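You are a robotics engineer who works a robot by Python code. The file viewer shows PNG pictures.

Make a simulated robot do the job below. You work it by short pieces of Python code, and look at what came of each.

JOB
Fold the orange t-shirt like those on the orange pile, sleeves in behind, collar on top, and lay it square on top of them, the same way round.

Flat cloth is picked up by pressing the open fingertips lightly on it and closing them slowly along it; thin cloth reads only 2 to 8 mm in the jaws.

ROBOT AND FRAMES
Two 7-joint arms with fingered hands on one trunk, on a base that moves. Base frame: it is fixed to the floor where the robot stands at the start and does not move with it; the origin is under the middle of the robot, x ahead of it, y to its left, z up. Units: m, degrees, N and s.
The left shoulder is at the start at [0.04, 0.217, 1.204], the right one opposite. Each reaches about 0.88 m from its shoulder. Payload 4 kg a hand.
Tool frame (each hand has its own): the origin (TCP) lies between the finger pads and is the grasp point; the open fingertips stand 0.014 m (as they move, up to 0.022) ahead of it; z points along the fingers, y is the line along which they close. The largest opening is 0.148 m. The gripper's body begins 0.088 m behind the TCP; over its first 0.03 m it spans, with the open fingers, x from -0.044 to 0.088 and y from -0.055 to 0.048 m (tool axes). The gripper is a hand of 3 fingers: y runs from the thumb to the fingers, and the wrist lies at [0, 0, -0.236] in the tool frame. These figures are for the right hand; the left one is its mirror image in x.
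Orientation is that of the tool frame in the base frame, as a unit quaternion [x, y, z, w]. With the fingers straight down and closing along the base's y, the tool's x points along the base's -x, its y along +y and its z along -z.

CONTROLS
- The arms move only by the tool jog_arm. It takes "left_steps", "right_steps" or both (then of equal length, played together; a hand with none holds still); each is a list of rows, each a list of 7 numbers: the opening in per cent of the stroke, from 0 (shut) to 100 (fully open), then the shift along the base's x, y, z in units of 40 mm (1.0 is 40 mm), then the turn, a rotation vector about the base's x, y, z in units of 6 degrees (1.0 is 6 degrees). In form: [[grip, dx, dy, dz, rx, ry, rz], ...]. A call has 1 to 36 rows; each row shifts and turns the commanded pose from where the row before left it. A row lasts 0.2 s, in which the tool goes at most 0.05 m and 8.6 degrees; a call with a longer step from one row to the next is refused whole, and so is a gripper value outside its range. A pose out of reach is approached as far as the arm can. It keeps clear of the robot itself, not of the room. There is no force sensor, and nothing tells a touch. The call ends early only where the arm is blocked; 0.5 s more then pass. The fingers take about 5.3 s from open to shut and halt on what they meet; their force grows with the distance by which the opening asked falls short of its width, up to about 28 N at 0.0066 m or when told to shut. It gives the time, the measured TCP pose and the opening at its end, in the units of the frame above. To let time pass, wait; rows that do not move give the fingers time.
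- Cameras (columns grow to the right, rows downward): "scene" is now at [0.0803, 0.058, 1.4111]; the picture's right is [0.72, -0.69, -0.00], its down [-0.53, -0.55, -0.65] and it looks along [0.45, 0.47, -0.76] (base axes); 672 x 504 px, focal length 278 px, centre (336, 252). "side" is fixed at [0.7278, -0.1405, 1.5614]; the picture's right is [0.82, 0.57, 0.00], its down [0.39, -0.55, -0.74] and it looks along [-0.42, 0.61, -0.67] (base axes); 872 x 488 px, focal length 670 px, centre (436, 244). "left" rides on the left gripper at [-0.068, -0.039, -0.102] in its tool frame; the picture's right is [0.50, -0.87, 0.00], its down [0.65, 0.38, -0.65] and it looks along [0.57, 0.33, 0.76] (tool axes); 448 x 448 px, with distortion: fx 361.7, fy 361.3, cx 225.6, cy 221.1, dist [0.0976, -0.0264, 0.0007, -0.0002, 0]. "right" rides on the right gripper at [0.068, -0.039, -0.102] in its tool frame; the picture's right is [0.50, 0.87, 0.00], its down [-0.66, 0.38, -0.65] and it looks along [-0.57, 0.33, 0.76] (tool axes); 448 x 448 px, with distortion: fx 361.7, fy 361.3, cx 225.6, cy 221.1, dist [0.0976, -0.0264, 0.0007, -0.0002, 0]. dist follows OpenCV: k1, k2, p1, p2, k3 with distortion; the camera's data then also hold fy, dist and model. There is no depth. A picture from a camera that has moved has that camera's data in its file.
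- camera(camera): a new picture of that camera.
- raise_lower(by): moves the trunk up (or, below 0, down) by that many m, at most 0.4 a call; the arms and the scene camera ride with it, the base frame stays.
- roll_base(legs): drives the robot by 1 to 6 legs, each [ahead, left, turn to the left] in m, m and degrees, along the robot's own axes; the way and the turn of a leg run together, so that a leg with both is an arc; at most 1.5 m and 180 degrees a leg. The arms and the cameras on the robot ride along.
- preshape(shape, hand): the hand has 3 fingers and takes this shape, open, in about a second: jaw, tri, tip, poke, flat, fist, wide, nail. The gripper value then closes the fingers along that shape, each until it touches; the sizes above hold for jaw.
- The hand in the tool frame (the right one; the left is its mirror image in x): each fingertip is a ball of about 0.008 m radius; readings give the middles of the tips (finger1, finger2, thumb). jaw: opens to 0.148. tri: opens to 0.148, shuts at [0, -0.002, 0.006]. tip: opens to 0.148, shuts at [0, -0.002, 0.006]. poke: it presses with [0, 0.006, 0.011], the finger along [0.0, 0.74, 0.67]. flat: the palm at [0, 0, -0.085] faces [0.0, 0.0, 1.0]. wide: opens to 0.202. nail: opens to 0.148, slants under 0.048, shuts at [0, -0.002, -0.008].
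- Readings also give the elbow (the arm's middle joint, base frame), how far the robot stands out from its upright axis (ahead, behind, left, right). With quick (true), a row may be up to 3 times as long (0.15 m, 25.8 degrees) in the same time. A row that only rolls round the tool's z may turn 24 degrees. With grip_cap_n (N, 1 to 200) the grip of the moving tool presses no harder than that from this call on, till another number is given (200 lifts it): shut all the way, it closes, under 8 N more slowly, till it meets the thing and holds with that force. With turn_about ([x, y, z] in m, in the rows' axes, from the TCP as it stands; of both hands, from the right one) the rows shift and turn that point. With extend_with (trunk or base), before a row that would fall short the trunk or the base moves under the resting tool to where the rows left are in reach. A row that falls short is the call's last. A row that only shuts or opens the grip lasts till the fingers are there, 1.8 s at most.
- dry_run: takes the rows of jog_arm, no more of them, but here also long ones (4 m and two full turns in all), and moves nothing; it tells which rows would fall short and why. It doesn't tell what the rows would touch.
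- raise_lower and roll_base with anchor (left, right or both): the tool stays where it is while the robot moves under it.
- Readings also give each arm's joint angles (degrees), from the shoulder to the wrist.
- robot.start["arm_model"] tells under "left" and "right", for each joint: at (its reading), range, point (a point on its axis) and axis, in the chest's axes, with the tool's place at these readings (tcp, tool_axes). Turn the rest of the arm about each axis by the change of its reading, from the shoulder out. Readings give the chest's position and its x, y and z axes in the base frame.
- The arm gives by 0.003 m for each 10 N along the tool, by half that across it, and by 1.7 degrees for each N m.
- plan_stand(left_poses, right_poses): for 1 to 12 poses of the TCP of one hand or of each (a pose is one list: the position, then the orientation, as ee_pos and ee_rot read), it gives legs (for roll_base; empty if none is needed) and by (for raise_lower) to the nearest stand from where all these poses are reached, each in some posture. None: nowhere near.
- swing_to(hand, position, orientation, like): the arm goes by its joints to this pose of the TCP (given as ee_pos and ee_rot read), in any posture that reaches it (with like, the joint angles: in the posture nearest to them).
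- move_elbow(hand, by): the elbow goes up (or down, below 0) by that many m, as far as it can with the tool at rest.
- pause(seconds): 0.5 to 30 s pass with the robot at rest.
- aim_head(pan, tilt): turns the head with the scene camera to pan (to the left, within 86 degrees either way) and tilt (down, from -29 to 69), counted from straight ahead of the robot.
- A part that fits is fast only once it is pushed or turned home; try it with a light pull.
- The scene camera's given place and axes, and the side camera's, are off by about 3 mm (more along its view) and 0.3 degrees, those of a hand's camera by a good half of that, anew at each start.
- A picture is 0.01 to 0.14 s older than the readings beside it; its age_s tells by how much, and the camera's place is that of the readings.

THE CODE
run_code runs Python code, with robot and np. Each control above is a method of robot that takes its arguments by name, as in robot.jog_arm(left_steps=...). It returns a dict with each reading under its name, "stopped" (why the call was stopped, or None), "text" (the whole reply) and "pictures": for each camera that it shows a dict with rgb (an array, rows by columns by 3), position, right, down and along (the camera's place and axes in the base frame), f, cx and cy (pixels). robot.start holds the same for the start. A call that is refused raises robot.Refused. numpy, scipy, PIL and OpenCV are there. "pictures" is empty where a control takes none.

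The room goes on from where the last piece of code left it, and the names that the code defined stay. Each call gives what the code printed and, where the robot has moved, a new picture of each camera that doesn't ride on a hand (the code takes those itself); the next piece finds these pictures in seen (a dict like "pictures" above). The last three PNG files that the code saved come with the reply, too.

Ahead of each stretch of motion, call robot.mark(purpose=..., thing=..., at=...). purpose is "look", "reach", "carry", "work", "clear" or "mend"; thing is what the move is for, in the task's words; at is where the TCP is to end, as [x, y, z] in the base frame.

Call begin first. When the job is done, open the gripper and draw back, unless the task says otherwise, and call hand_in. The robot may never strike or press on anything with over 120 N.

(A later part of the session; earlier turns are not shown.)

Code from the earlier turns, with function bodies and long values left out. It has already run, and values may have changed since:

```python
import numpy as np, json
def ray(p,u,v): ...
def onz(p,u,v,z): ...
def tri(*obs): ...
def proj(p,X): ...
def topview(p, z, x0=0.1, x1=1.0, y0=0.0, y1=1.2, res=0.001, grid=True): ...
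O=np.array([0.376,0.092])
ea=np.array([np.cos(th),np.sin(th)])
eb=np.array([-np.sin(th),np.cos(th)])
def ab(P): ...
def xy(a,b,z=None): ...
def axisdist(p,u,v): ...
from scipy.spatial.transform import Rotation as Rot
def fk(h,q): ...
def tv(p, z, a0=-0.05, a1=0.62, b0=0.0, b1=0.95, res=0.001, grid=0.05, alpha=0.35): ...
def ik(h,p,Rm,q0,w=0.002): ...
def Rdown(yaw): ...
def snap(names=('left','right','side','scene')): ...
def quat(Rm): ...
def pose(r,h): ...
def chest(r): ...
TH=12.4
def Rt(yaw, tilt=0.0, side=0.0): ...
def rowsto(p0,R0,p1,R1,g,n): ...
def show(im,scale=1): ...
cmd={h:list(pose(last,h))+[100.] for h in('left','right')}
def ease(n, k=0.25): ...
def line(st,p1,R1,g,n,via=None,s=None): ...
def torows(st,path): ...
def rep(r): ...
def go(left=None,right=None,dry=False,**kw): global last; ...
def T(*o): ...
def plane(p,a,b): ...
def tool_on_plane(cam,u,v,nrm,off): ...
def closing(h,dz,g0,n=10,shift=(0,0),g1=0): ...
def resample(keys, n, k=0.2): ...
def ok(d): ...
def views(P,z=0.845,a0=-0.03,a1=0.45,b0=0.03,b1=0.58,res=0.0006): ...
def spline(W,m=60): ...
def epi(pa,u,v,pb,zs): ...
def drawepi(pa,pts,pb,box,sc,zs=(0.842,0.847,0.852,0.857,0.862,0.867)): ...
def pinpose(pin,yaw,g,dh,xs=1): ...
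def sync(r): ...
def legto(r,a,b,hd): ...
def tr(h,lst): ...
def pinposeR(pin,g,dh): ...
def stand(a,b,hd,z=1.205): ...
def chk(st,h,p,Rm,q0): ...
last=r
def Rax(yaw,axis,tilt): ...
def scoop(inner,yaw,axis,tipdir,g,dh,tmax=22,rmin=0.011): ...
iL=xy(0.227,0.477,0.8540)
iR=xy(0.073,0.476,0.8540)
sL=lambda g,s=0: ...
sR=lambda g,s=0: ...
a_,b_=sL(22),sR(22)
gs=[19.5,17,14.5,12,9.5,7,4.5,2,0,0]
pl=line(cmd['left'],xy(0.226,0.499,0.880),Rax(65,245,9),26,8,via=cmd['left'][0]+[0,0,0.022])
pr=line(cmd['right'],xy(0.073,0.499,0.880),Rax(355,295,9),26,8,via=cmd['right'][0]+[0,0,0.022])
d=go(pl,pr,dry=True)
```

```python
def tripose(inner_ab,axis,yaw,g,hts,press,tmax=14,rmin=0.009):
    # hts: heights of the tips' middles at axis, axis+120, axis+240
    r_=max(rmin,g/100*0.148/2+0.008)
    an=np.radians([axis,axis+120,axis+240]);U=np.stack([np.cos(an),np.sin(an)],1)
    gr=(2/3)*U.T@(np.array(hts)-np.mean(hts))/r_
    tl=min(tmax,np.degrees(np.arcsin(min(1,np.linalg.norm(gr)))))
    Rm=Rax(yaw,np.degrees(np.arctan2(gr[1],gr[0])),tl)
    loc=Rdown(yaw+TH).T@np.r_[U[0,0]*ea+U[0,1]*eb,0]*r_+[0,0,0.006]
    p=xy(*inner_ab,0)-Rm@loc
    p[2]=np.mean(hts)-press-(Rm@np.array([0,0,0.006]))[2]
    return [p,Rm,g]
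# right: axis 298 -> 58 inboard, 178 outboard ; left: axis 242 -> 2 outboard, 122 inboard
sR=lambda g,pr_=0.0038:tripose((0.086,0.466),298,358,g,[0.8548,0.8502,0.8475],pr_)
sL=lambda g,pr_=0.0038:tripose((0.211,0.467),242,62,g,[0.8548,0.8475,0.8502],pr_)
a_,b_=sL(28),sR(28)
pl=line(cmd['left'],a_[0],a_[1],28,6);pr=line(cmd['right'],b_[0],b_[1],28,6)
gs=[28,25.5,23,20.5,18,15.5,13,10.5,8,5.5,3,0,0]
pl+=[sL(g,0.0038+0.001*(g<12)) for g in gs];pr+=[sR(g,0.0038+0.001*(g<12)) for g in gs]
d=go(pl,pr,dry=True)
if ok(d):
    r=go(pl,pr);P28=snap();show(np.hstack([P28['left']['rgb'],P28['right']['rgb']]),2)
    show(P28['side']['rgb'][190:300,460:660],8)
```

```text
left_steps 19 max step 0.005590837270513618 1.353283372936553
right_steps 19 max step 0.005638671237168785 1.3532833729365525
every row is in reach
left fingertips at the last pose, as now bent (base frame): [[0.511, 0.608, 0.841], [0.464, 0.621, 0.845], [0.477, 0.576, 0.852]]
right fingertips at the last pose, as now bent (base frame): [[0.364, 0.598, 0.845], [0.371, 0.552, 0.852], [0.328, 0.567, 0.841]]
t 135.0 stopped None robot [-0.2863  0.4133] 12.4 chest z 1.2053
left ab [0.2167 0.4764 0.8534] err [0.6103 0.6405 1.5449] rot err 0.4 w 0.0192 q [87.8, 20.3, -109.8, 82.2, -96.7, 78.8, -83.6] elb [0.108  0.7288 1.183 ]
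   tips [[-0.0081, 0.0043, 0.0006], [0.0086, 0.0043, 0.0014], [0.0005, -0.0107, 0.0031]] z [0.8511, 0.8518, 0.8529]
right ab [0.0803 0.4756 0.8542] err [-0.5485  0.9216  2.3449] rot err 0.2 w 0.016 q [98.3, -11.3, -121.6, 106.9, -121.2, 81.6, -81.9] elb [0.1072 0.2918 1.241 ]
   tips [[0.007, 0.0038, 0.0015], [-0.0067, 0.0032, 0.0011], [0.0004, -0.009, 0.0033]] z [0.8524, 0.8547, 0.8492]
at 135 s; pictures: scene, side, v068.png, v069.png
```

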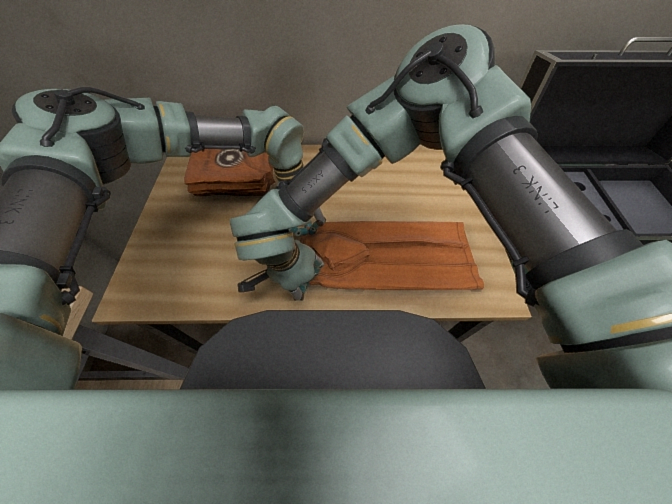

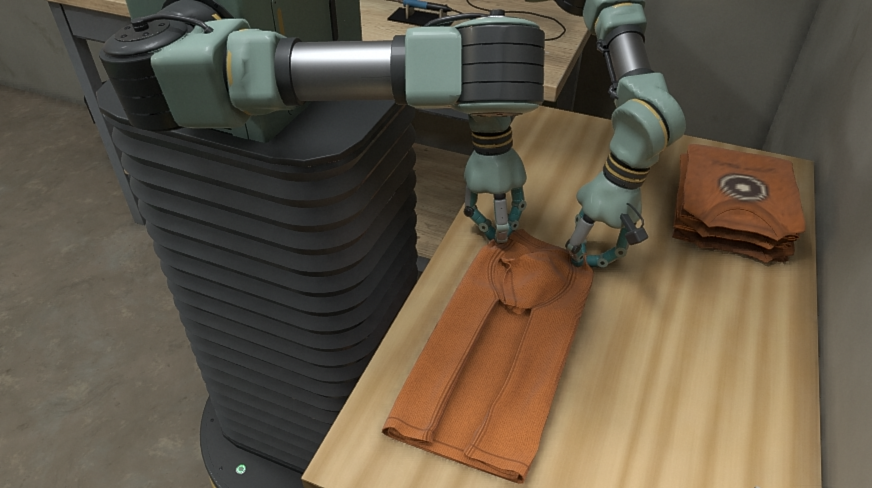

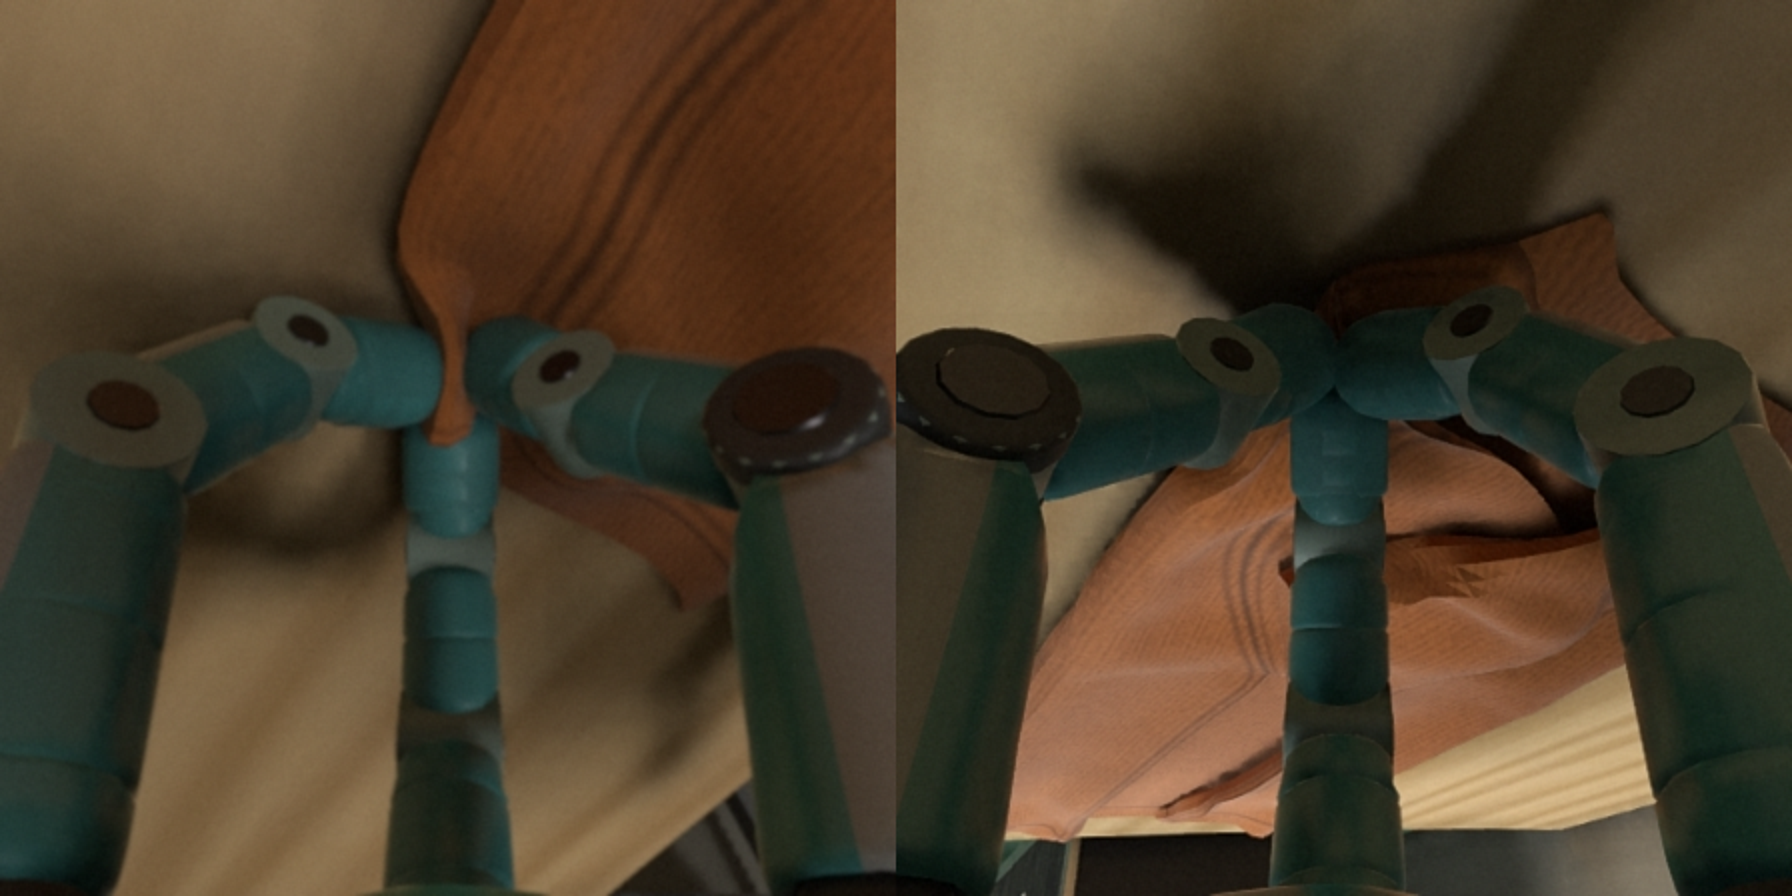

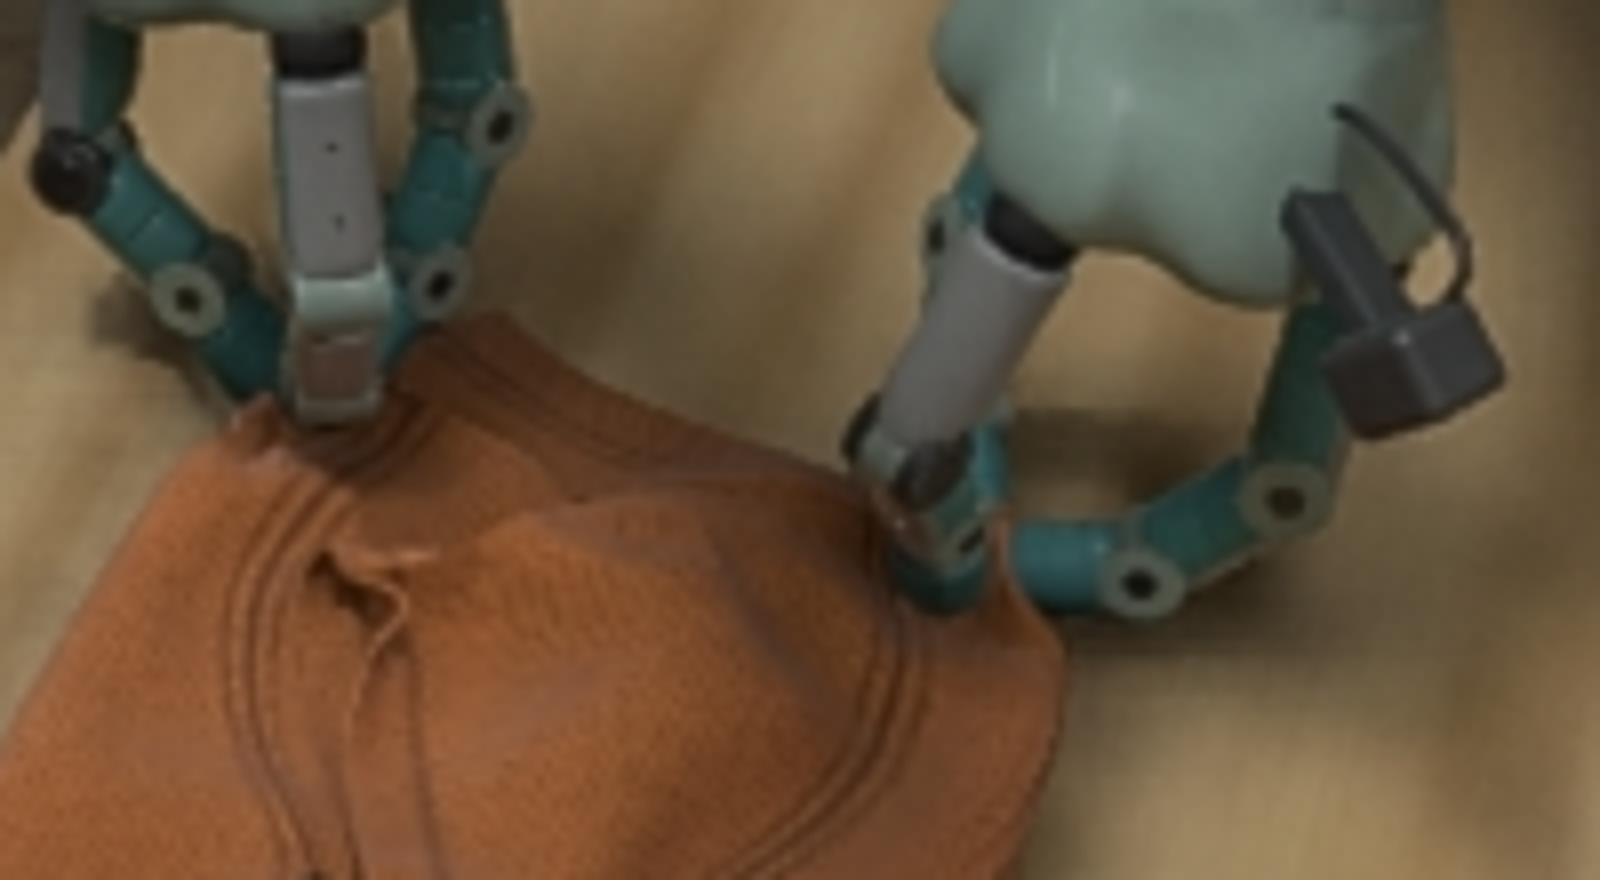

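```python
G0={h:[cmd[h][0].copy(),cmd[h][1].copy()] for h in cmd}
def Ra(phi): return Rot.from_rotvec(np.radians(phi)*np.r_[ea,0]).as_matrix()
def Rb(t): return Rot.from_rotvec(-np.radians(t)*np.r_[eb,0]).as_matrix()
l0=ab(cmd['left'][0]);r0=ab(cmd['right'][0])
K=resample(spline([list(l0)+list(r0)+[0],[l0[0],0.470,0.880,r0[0],0.469,0.880,2],[l0[0]+0.001,0.452,0.920,r0[0]-0.001,0.451,0.920,6]]),7)
pl=[[xy(*k[0:3]),Ra(k[6])@G0['left'][1],0] for k in K];pr=[[xy(*k[3:6]),Ra(k[6])@G0['right'][1],0] for k in K]
d=go(pl,pr,dry=True)
if ok(d):
    robot.mark(purpose='work',thing="fold the t-shirt's collar half over onto the hem",at=xy(0.217,0.135,0.885).tolist())
    r=go(pl,pr);P29=snap();show(np.hstack([P29['left']['rgb'],P29['right']['rgb']]),2)
    show(P29['side']['rgb'][170:300,460:660],8)
```

```text
left_steps 7 max step 0.012098802320303722 1.1587263772394736
right_steps 7 max step 0.012098802320303699 1.1587263772394731
every row is in reach
left fingertips at the last pose, as now bent (base frame): [[0.5, 0.583, 0.917], [0.484, 0.586, 0.92], [0.488, 0.569, 0.919]]
right fingertips at the last pose, as now bent (base frame): [[0.36, 0.557, 0.92], [0.361, 0.543, 0.92], [0.349, 0.548, 0.916]]
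t 137.5 stopped None robot [-0.2863  0.4133] 12.4 chest z 1.2049
left ab [0.2175 0.4515 0.9196] err [ 0.3929 -0.4789 -0.4   ] rot err 0.6 w 0.0192 q [96.1, 14.7, -110.4, 81.8, -95.3, 88.0, -81.6] elb [0.1156 0.6934 1.234 ]
   tips [[-0.0081, 0.0043, 0.0006], [0.0086, 0.0043, 0.0014], [0.0005, -0.0107, 0.0031]] z [0.9173, 0.9188, 0.9182]
right ab [0.0801 0.451  0.9202] err [0.2574 0.017  0.2   ] rot err 0.2 w 0.0112 q [104.9, -1.5, -114.8, 118.3, -120.2, 81.9, -81.1] elb [0.1113 0.2315 1.287 ]
   tips [[0.0061, 0.0022, 0.0026], [-0.007, 0.0028, 0.0037], [0.0002, -0.01, 0.0033]] z [0.9178, 0.9174, 0.9151]
at 138 s; pictures: scene, side, v070.png, v071.png
```

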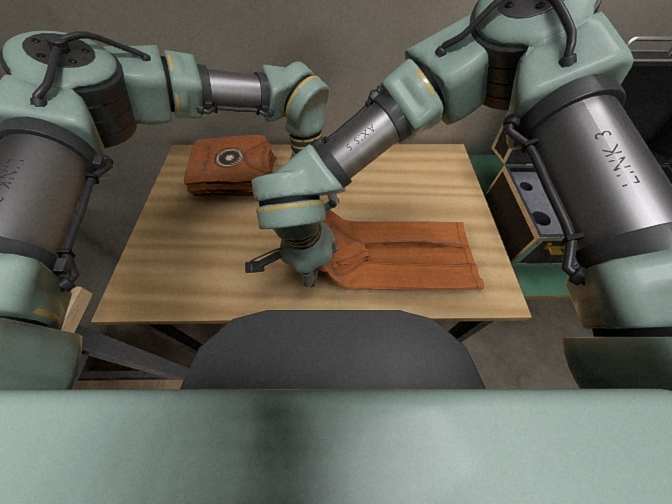

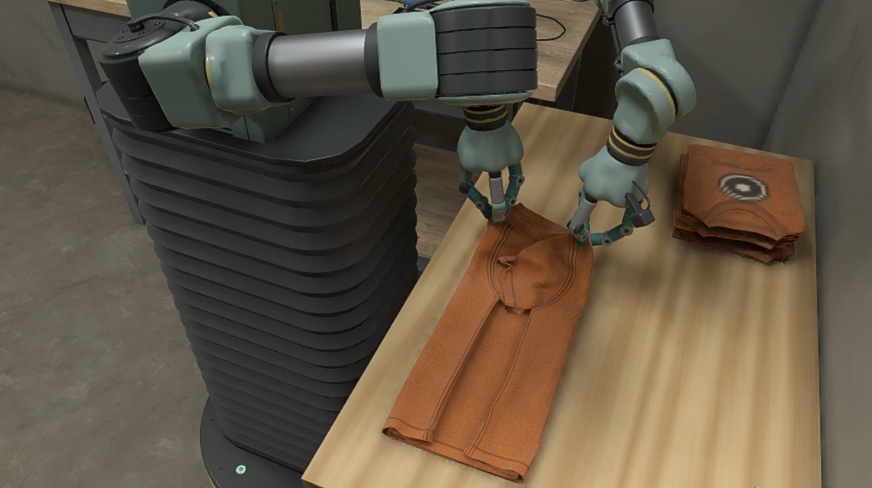

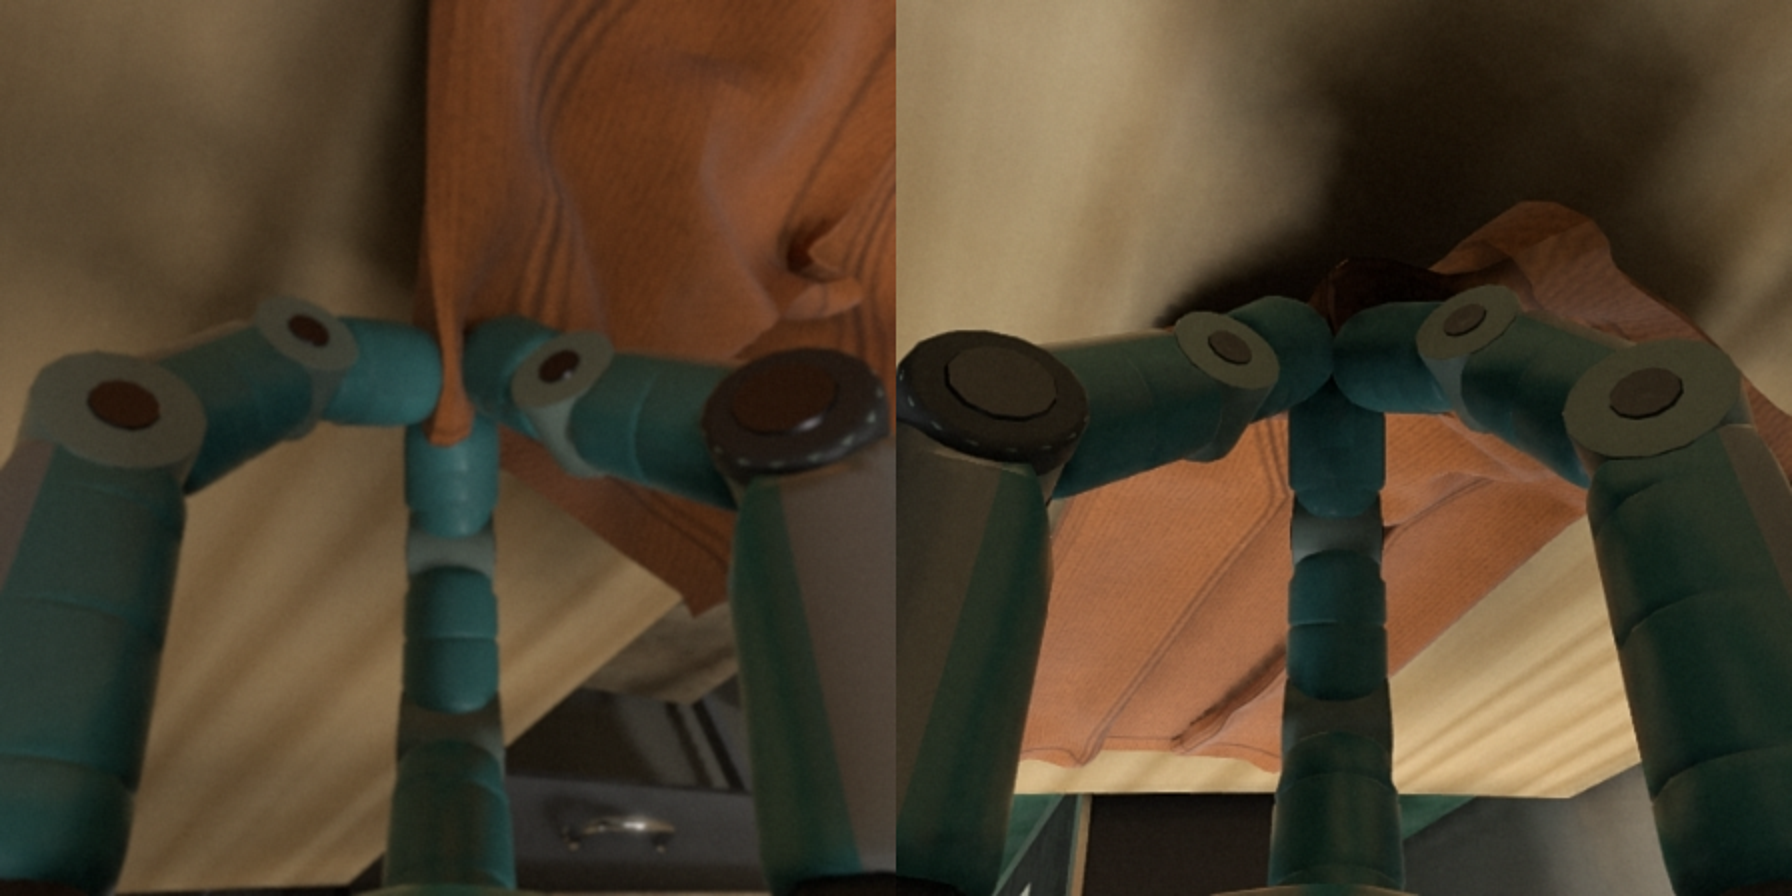

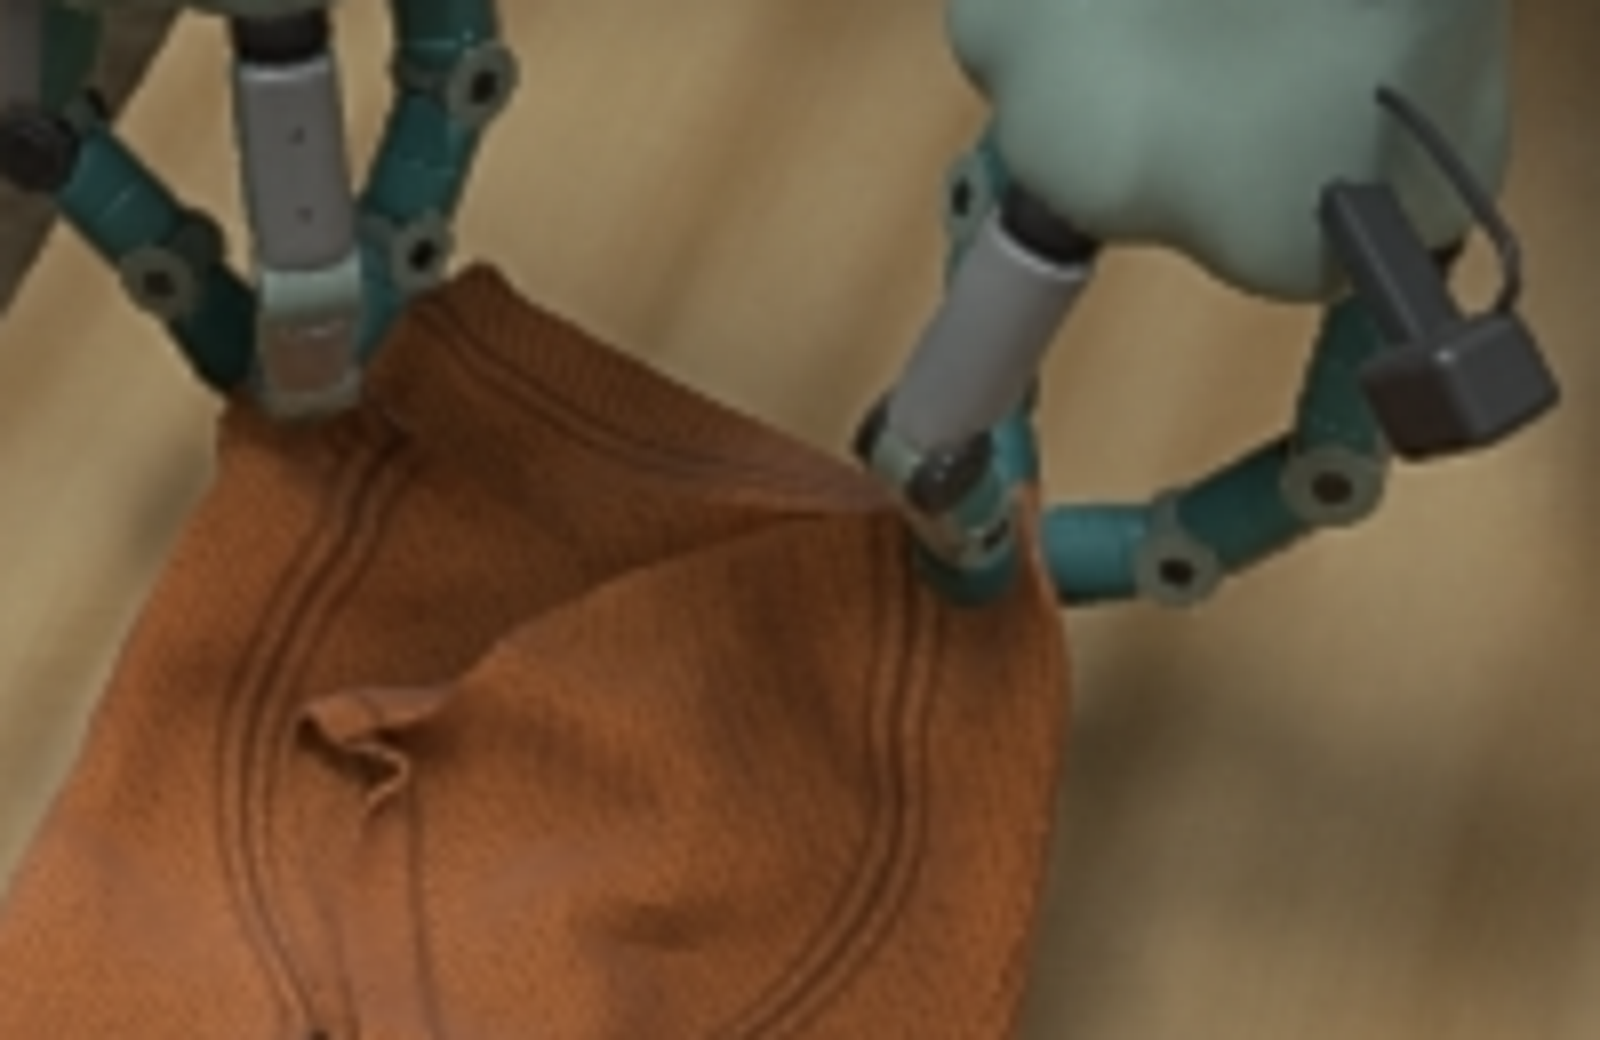

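```python
l0=ab(cmd['left'][0]);r0=ab(cmd['right'][0])
K=resample(spline([list(l0)+list(r0)+[6,0],[l0[0],0.435,0.952,r0[0],0.434,0.952,11,0.25],[l0[0],0.408,0.980,r0[0],0.407,0.980,16,0.5]]),7)
RL=lambda ph,u:Ra(ph)@Rb(9*u)@G0['left'][1];RR=lambda ph,u:Ra(ph)@Rb(-5*u)@G0['right'][1]
pl=[[xy(*k[0:3]),RL(k[6],k[7]),0] for k in K];pr=[[xy(*k[3:6]),RR(k[6],k[7]),0] for k in K]
for ph in(30,35,40):
    print(ph,ab(np.r_[O,0]+RL(ph,1)[:,2]),chk((-0.288,0.21,0),'left',(0.22,0.15,0.885),RL(ph,1),[95,0,-115,70,-105,105,-80]),chk((-0.288,0.21,0),'right',(0.078,0.15,0.885),RR(ph,1),[95,40,-110,120,-105,70,-110]))
d=go(pl,pr,dry=True)
if ok(d):
    r=go(pl,pr);P30=snap();show(np.hstack([P30['left']['rgb'],P30['right']['rgb']]),2)
    show(P30['side']['rgb'][170:380,420:660],5)
```

```text
30 [-0.0298  0.3574 -0.9335] (array([  91.,  -18., -120.,   51., -109.,  106.,  -85.]), np.float64(0.0), np.float64(0.0), array([0.09 , 0.29 , 1.201])) (array([  86.,   37., -108.,  132., -134.,   67.,  -95.]), np.float64(0.0), np.float64(0.0), array([ 0.058, -0.204,  1.176]))
35 [-0.0298  0.4374 -0.8988] (array([  90.,  -23., -125.,   44., -110.,  111.,  -91.]), np.float64(0.0), np.float64(0.0), array([0.078, 0.263, 1.193])) (array([  83.,   41., -107.,  132., -134.,   62.,  -96.]), np.float64(0.0), np.float64(0.0), array([ 0.042, -0.224,  1.163]))
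40 [-0.0298  0.514  -0.8573] (array([  77.,  -23.,  -95.,   37., -164.,  139., -112.]), np.float64(0.0016), np.float64(0.5), array([0.067, 0.257, 1.135])) (array([  80.,   45., -105.,  132., -132.,   56.,  -98.]), np.float64(0.0), np.float64(0.0), array([ 0.026, -0.241,  1.151]))
left_steps 7 max step 0.01252757403231104 1.8936113736704627
right_steps 7 max step 0.012527574032311044 1.779977782249669
every row is in reach
left fingertips at the last pose, as now bent (base frame): [[0.51, 0.54, 0.978], [0.494, 0.543, 0.98], [0.497, 0.527, 0.976]]
right fingertips at the last pose, as now bent (base frame): [[0.369, 0.515, 0.979], [0.371, 0.501, 0.977], [0.357, 0.506, 0.975]]
t 140.2 stopped None robot [-0.2863  0.4133] 12.4 chest z 1.2049
left ab [0.2172 0.4085 0.98  ] err [ 0.0449  0.4921 -0.    ] rot err 0.5 w 0.0192 q [104.9, 3.3, -112.6, 77.9, -96.3, 97.1, -79.3] elb [0.113  0.6212 1.289 ]
   tips [[-0.0081, 0.0043, 0.0006], [0.0086, 0.0043, 0.0014], [-0.0005, -0.0101, 0.0023]] z [0.9784, 0.9801, 0.9772]
right ab [0.0798 0.4071 0.98  ] err [-0.0885  0.066  -0.    ] rot err 0.2 w 0.0112 q [109.1, 15.4, -108.8, 129.2, -116.5, 76.8, -84.8] elb [0.0983 0.1258 1.314 ]
   tips [[0.0061, 0.0022, 0.0026], [-0.007, 0.0028, 0.0037], [0.0002, -0.01, 0.0033]] z [0.9785, 0.9759, 0.9754]
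at 140 s; pictures: scene, side, v072.png, v073.png
```

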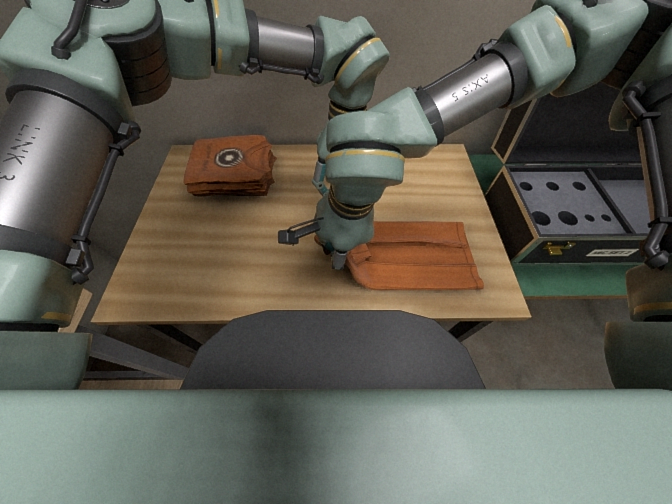

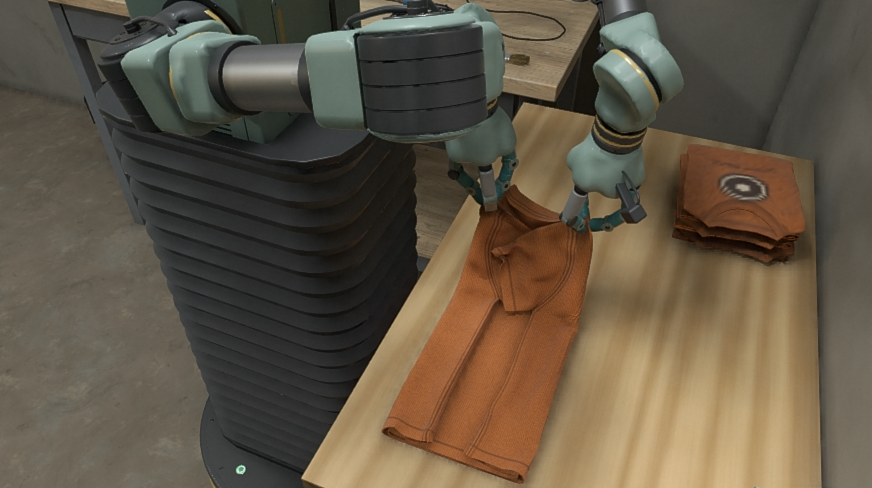

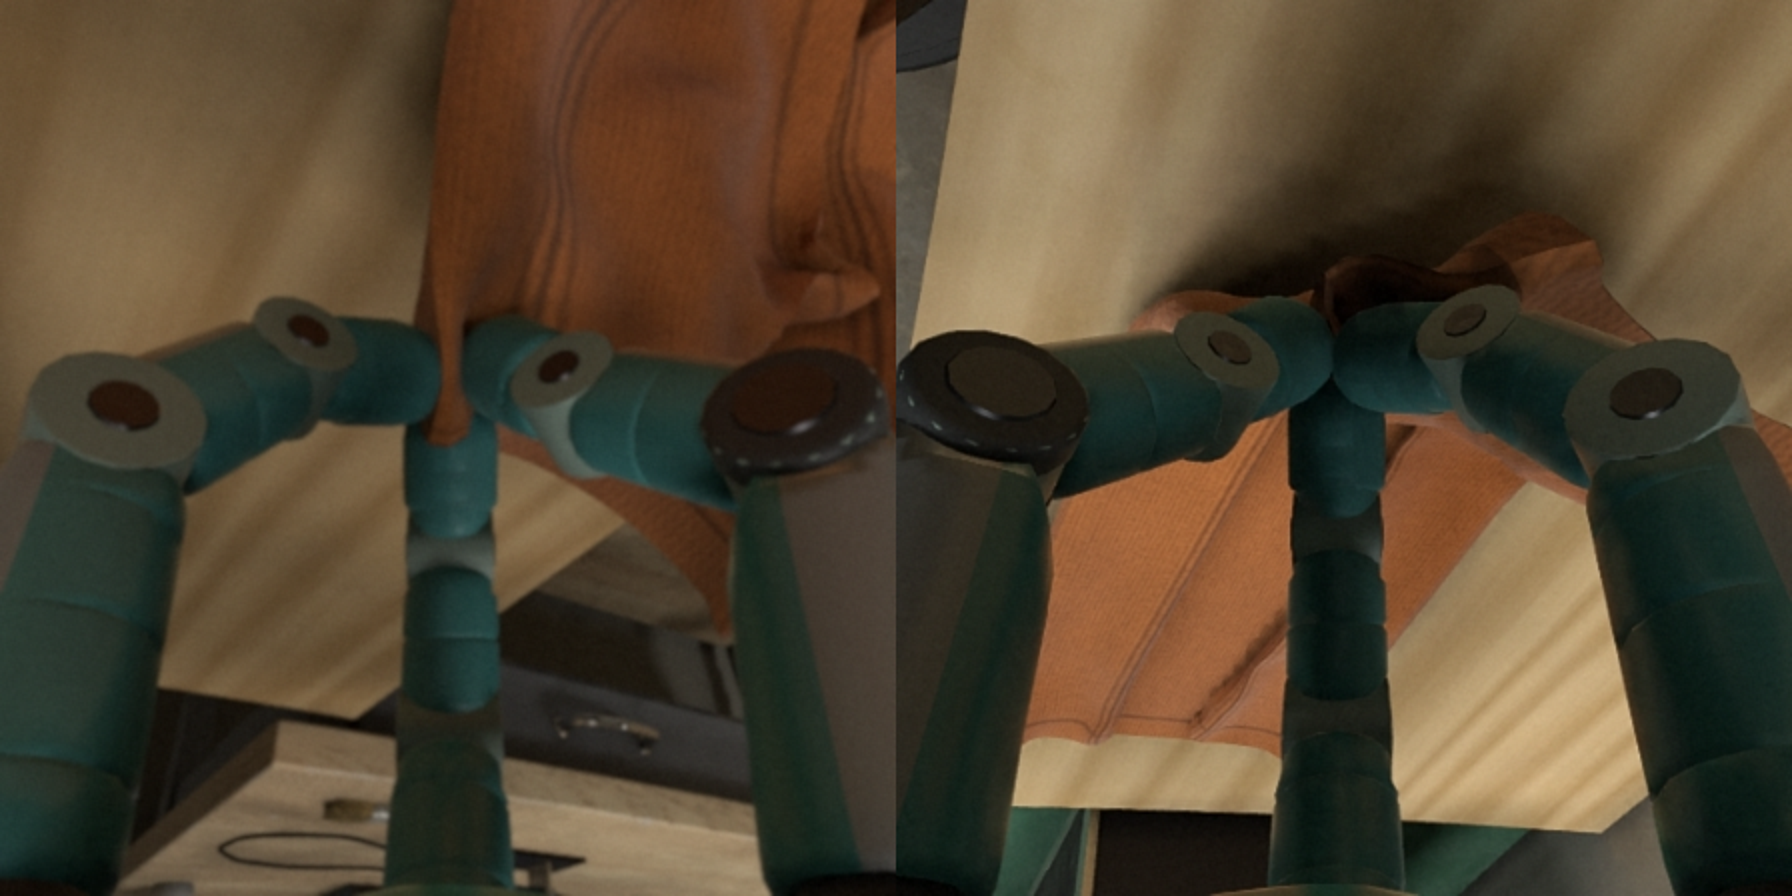

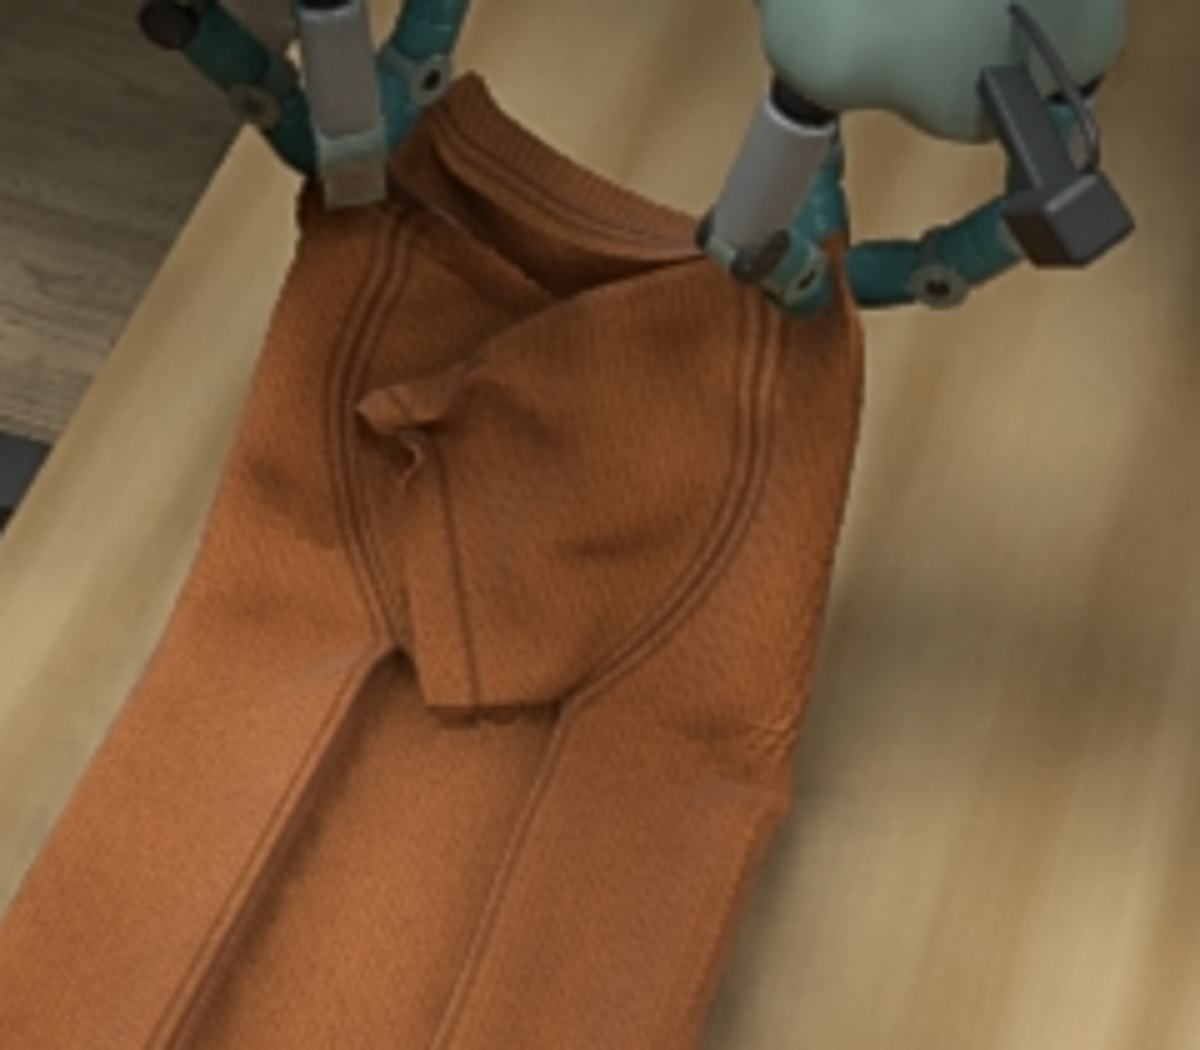

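```python
leg=legto(last,-0.287,0.213,0);print(leg)
pre={h:[cmd[h][0].copy(),cmd[h][1].copy()] for h in cmd}
r=robot.roll_base(legs=[leg]);last=r;sync(r);rep(r)
P31=snap();views(P31,z=0.846)
```

```text
[-0.0006763616182615673, -0.2003257481742983, 0.0]
t 142.7 stopped None robot [-0.281   0.2113] 12.5 chest z 1.2049
left ab [0.2166 0.2096 0.9797] err [0. 0. 0.] rot err 0.0 w 0.0192 q [104.9, 3.2, -112.7, 77.8, -96.3, 97.2, -79.3] elb [0.1122 0.4217 1.288 ]
   tips [[-0.0081, 0.0043, 0.0006], [0.0086, 0.0043, 0.0014], [-0.0005, -0.0101, 0.0023]] z [0.9781, 0.9798, 0.9769]
right ab [0.0793 0.2089 0.9799] err [0. 0. 0.] rot err 0.0 w 0.0112 q [109.0, 15.3, -108.8, 129.1, -116.5, 76.8, -84.8] elb [ 0.0987 -0.0729  1.314 ]
   tips [[0.0061, 0.0022, 0.0026], [-0.007, 0.0028, 0.0037], [0.0002, -0.01, 0.0033]] z [0.9784, 0.9758, 0.9753]
at 143 s; pictures: scene, side, v074.png, v075.png
```

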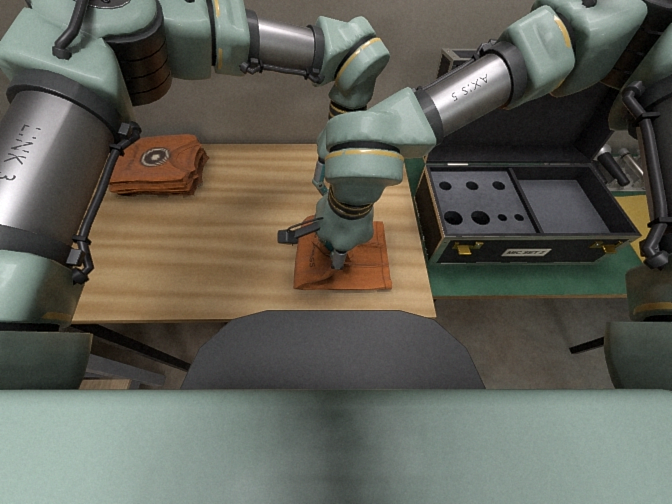

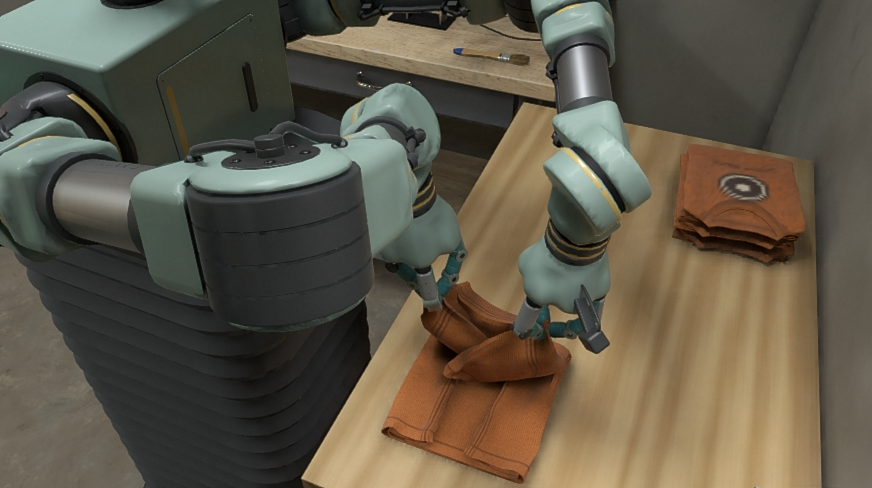

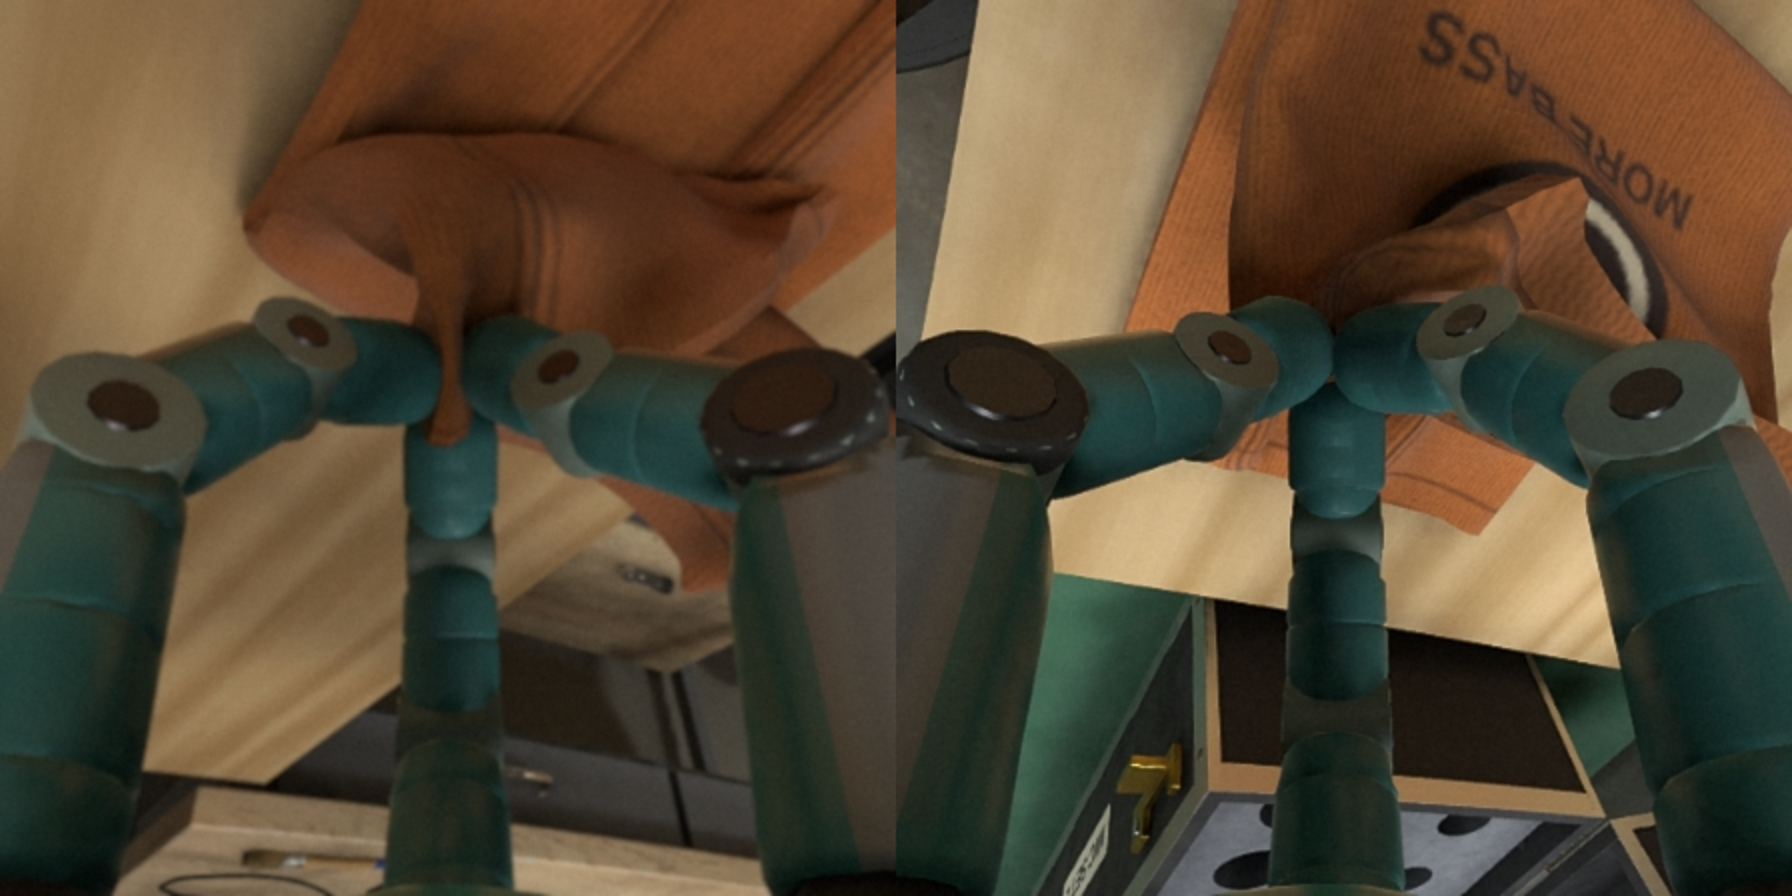

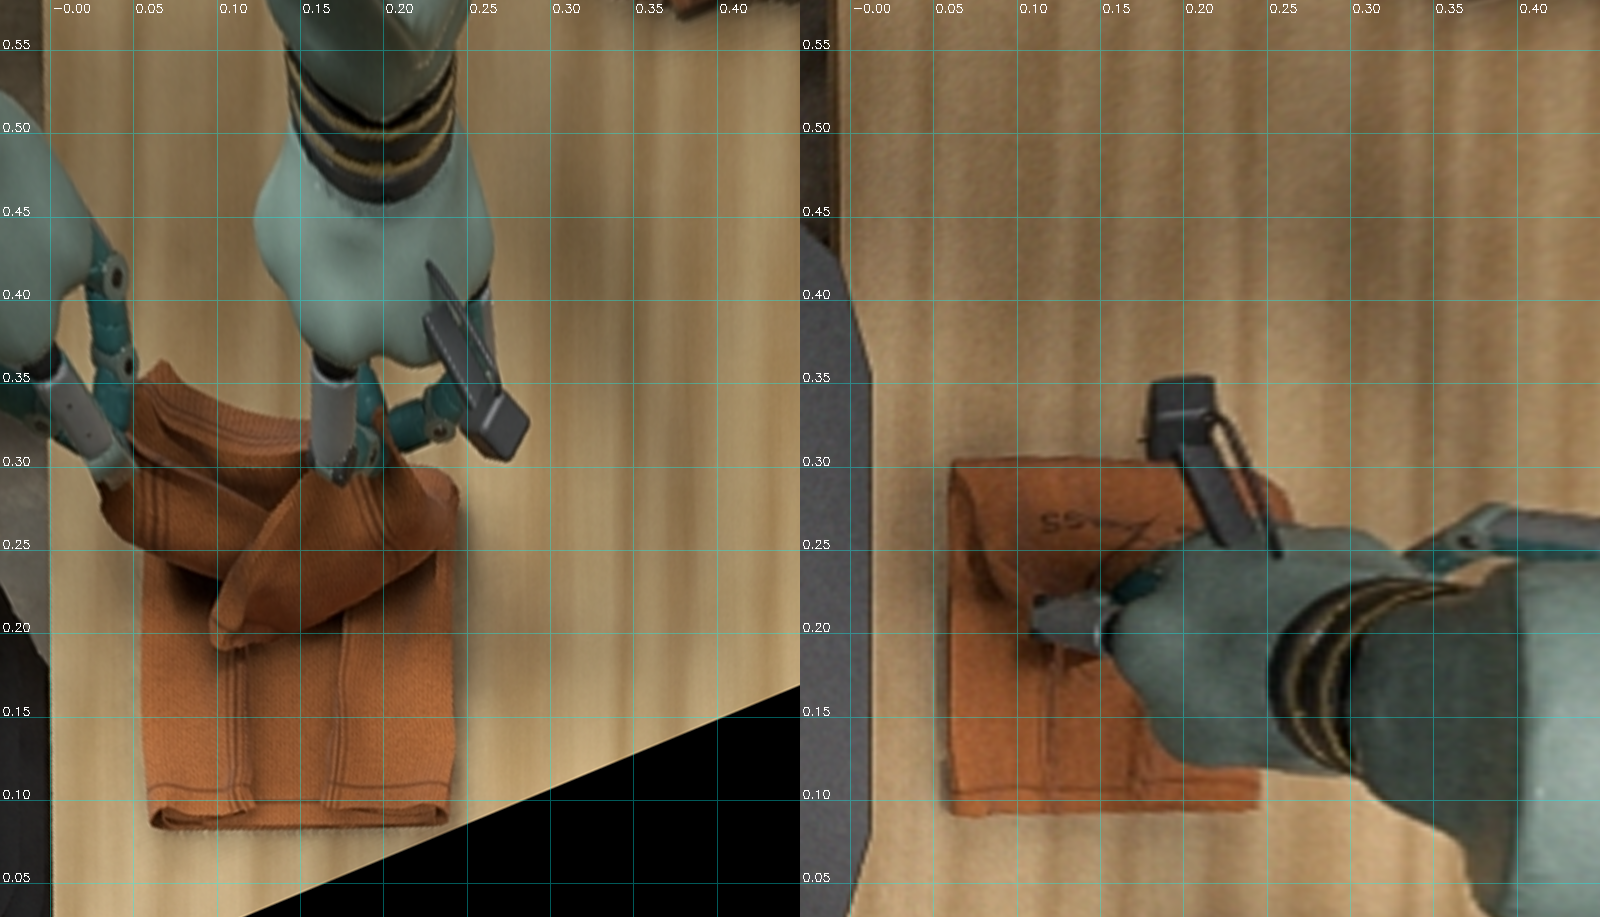

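```python
l0=ab(cmd['left'][0]);r0=ab(cmd['right'][0])
K=resample(spline([list(l0)+list(r0)+[16,0.5],[0.220,0.182,0.938,0.078,0.181,0.938,25,0.8],[0.222,0.158,0.890,0.076,0.157,0.890,34,1]]),9)
pl=[[xy(*k[0:3]),RL(k[6],k[7]),0] for k in K];pr=[[xy(*k[3:6]),RR(k[6],k[7]),0] for k in K]
d=go(pl,pr,dry=True)
if ok(d):
    r=go(pl,pr);P32=snap();views(P32,z=0.855,a0=-0.03,a1=0.33,b0=0.0,b1=0.38,res=0.00042)
```

```text
left_steps 9 max step 0.013317041823514364 2.4914205871563824
right_steps 9 max step 0.013318508761772232 2.410820624936449
every row is in reach
left fingertips at the last pose, as now bent (base frame): [[0.568, 0.296, 0.889], [0.553, 0.299, 0.893], [0.556, 0.286, 0.884]]
right fingertips at the last pose, as now bent (base frame): [[0.418, 0.269, 0.89], [0.421, 0.257, 0.884], [0.407, 0.261, 0.886]]
t 145.1 stopped None robot [-0.281   0.2114] 12.5 chest z 1.1953
left ab [0.2224 0.1566 0.8904] err [ 0.4144 -1.4073  0.4   ] rot err 0.3 w 0.0188 q [94.6, -19.5, -122.9, 52.8, -108.0, 109.0, -85.8] elb [0.0909 0.2831 1.207 ]
   tips [[-0.0081, 0.0043, 0.0006], [0.0086, 0.0043, 0.0014], [-0.0005, -0.0101, 0.0023]] z [0.8896, 0.8926, 0.8846]
right ab [0.0761 0.1561 0.8907] err [ 0.0956 -0.8989  0.7   ] rot err 0.4 w 0.0112 q [92.5, 37.6, -114.5, 135.0, -133.9, 57.9, -86.0] elb [ 0.0614 -0.205   1.197 ]
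   tips [[0.0061, 0.0022, 0.0026], [-0.007, 0.0028, 0.0037], [0.0002, -0.01, 0.0033]] z [0.8911, 0.8846, 0.8871]
at 145 s; pictures: scene, side, v076.png, v077.png
```

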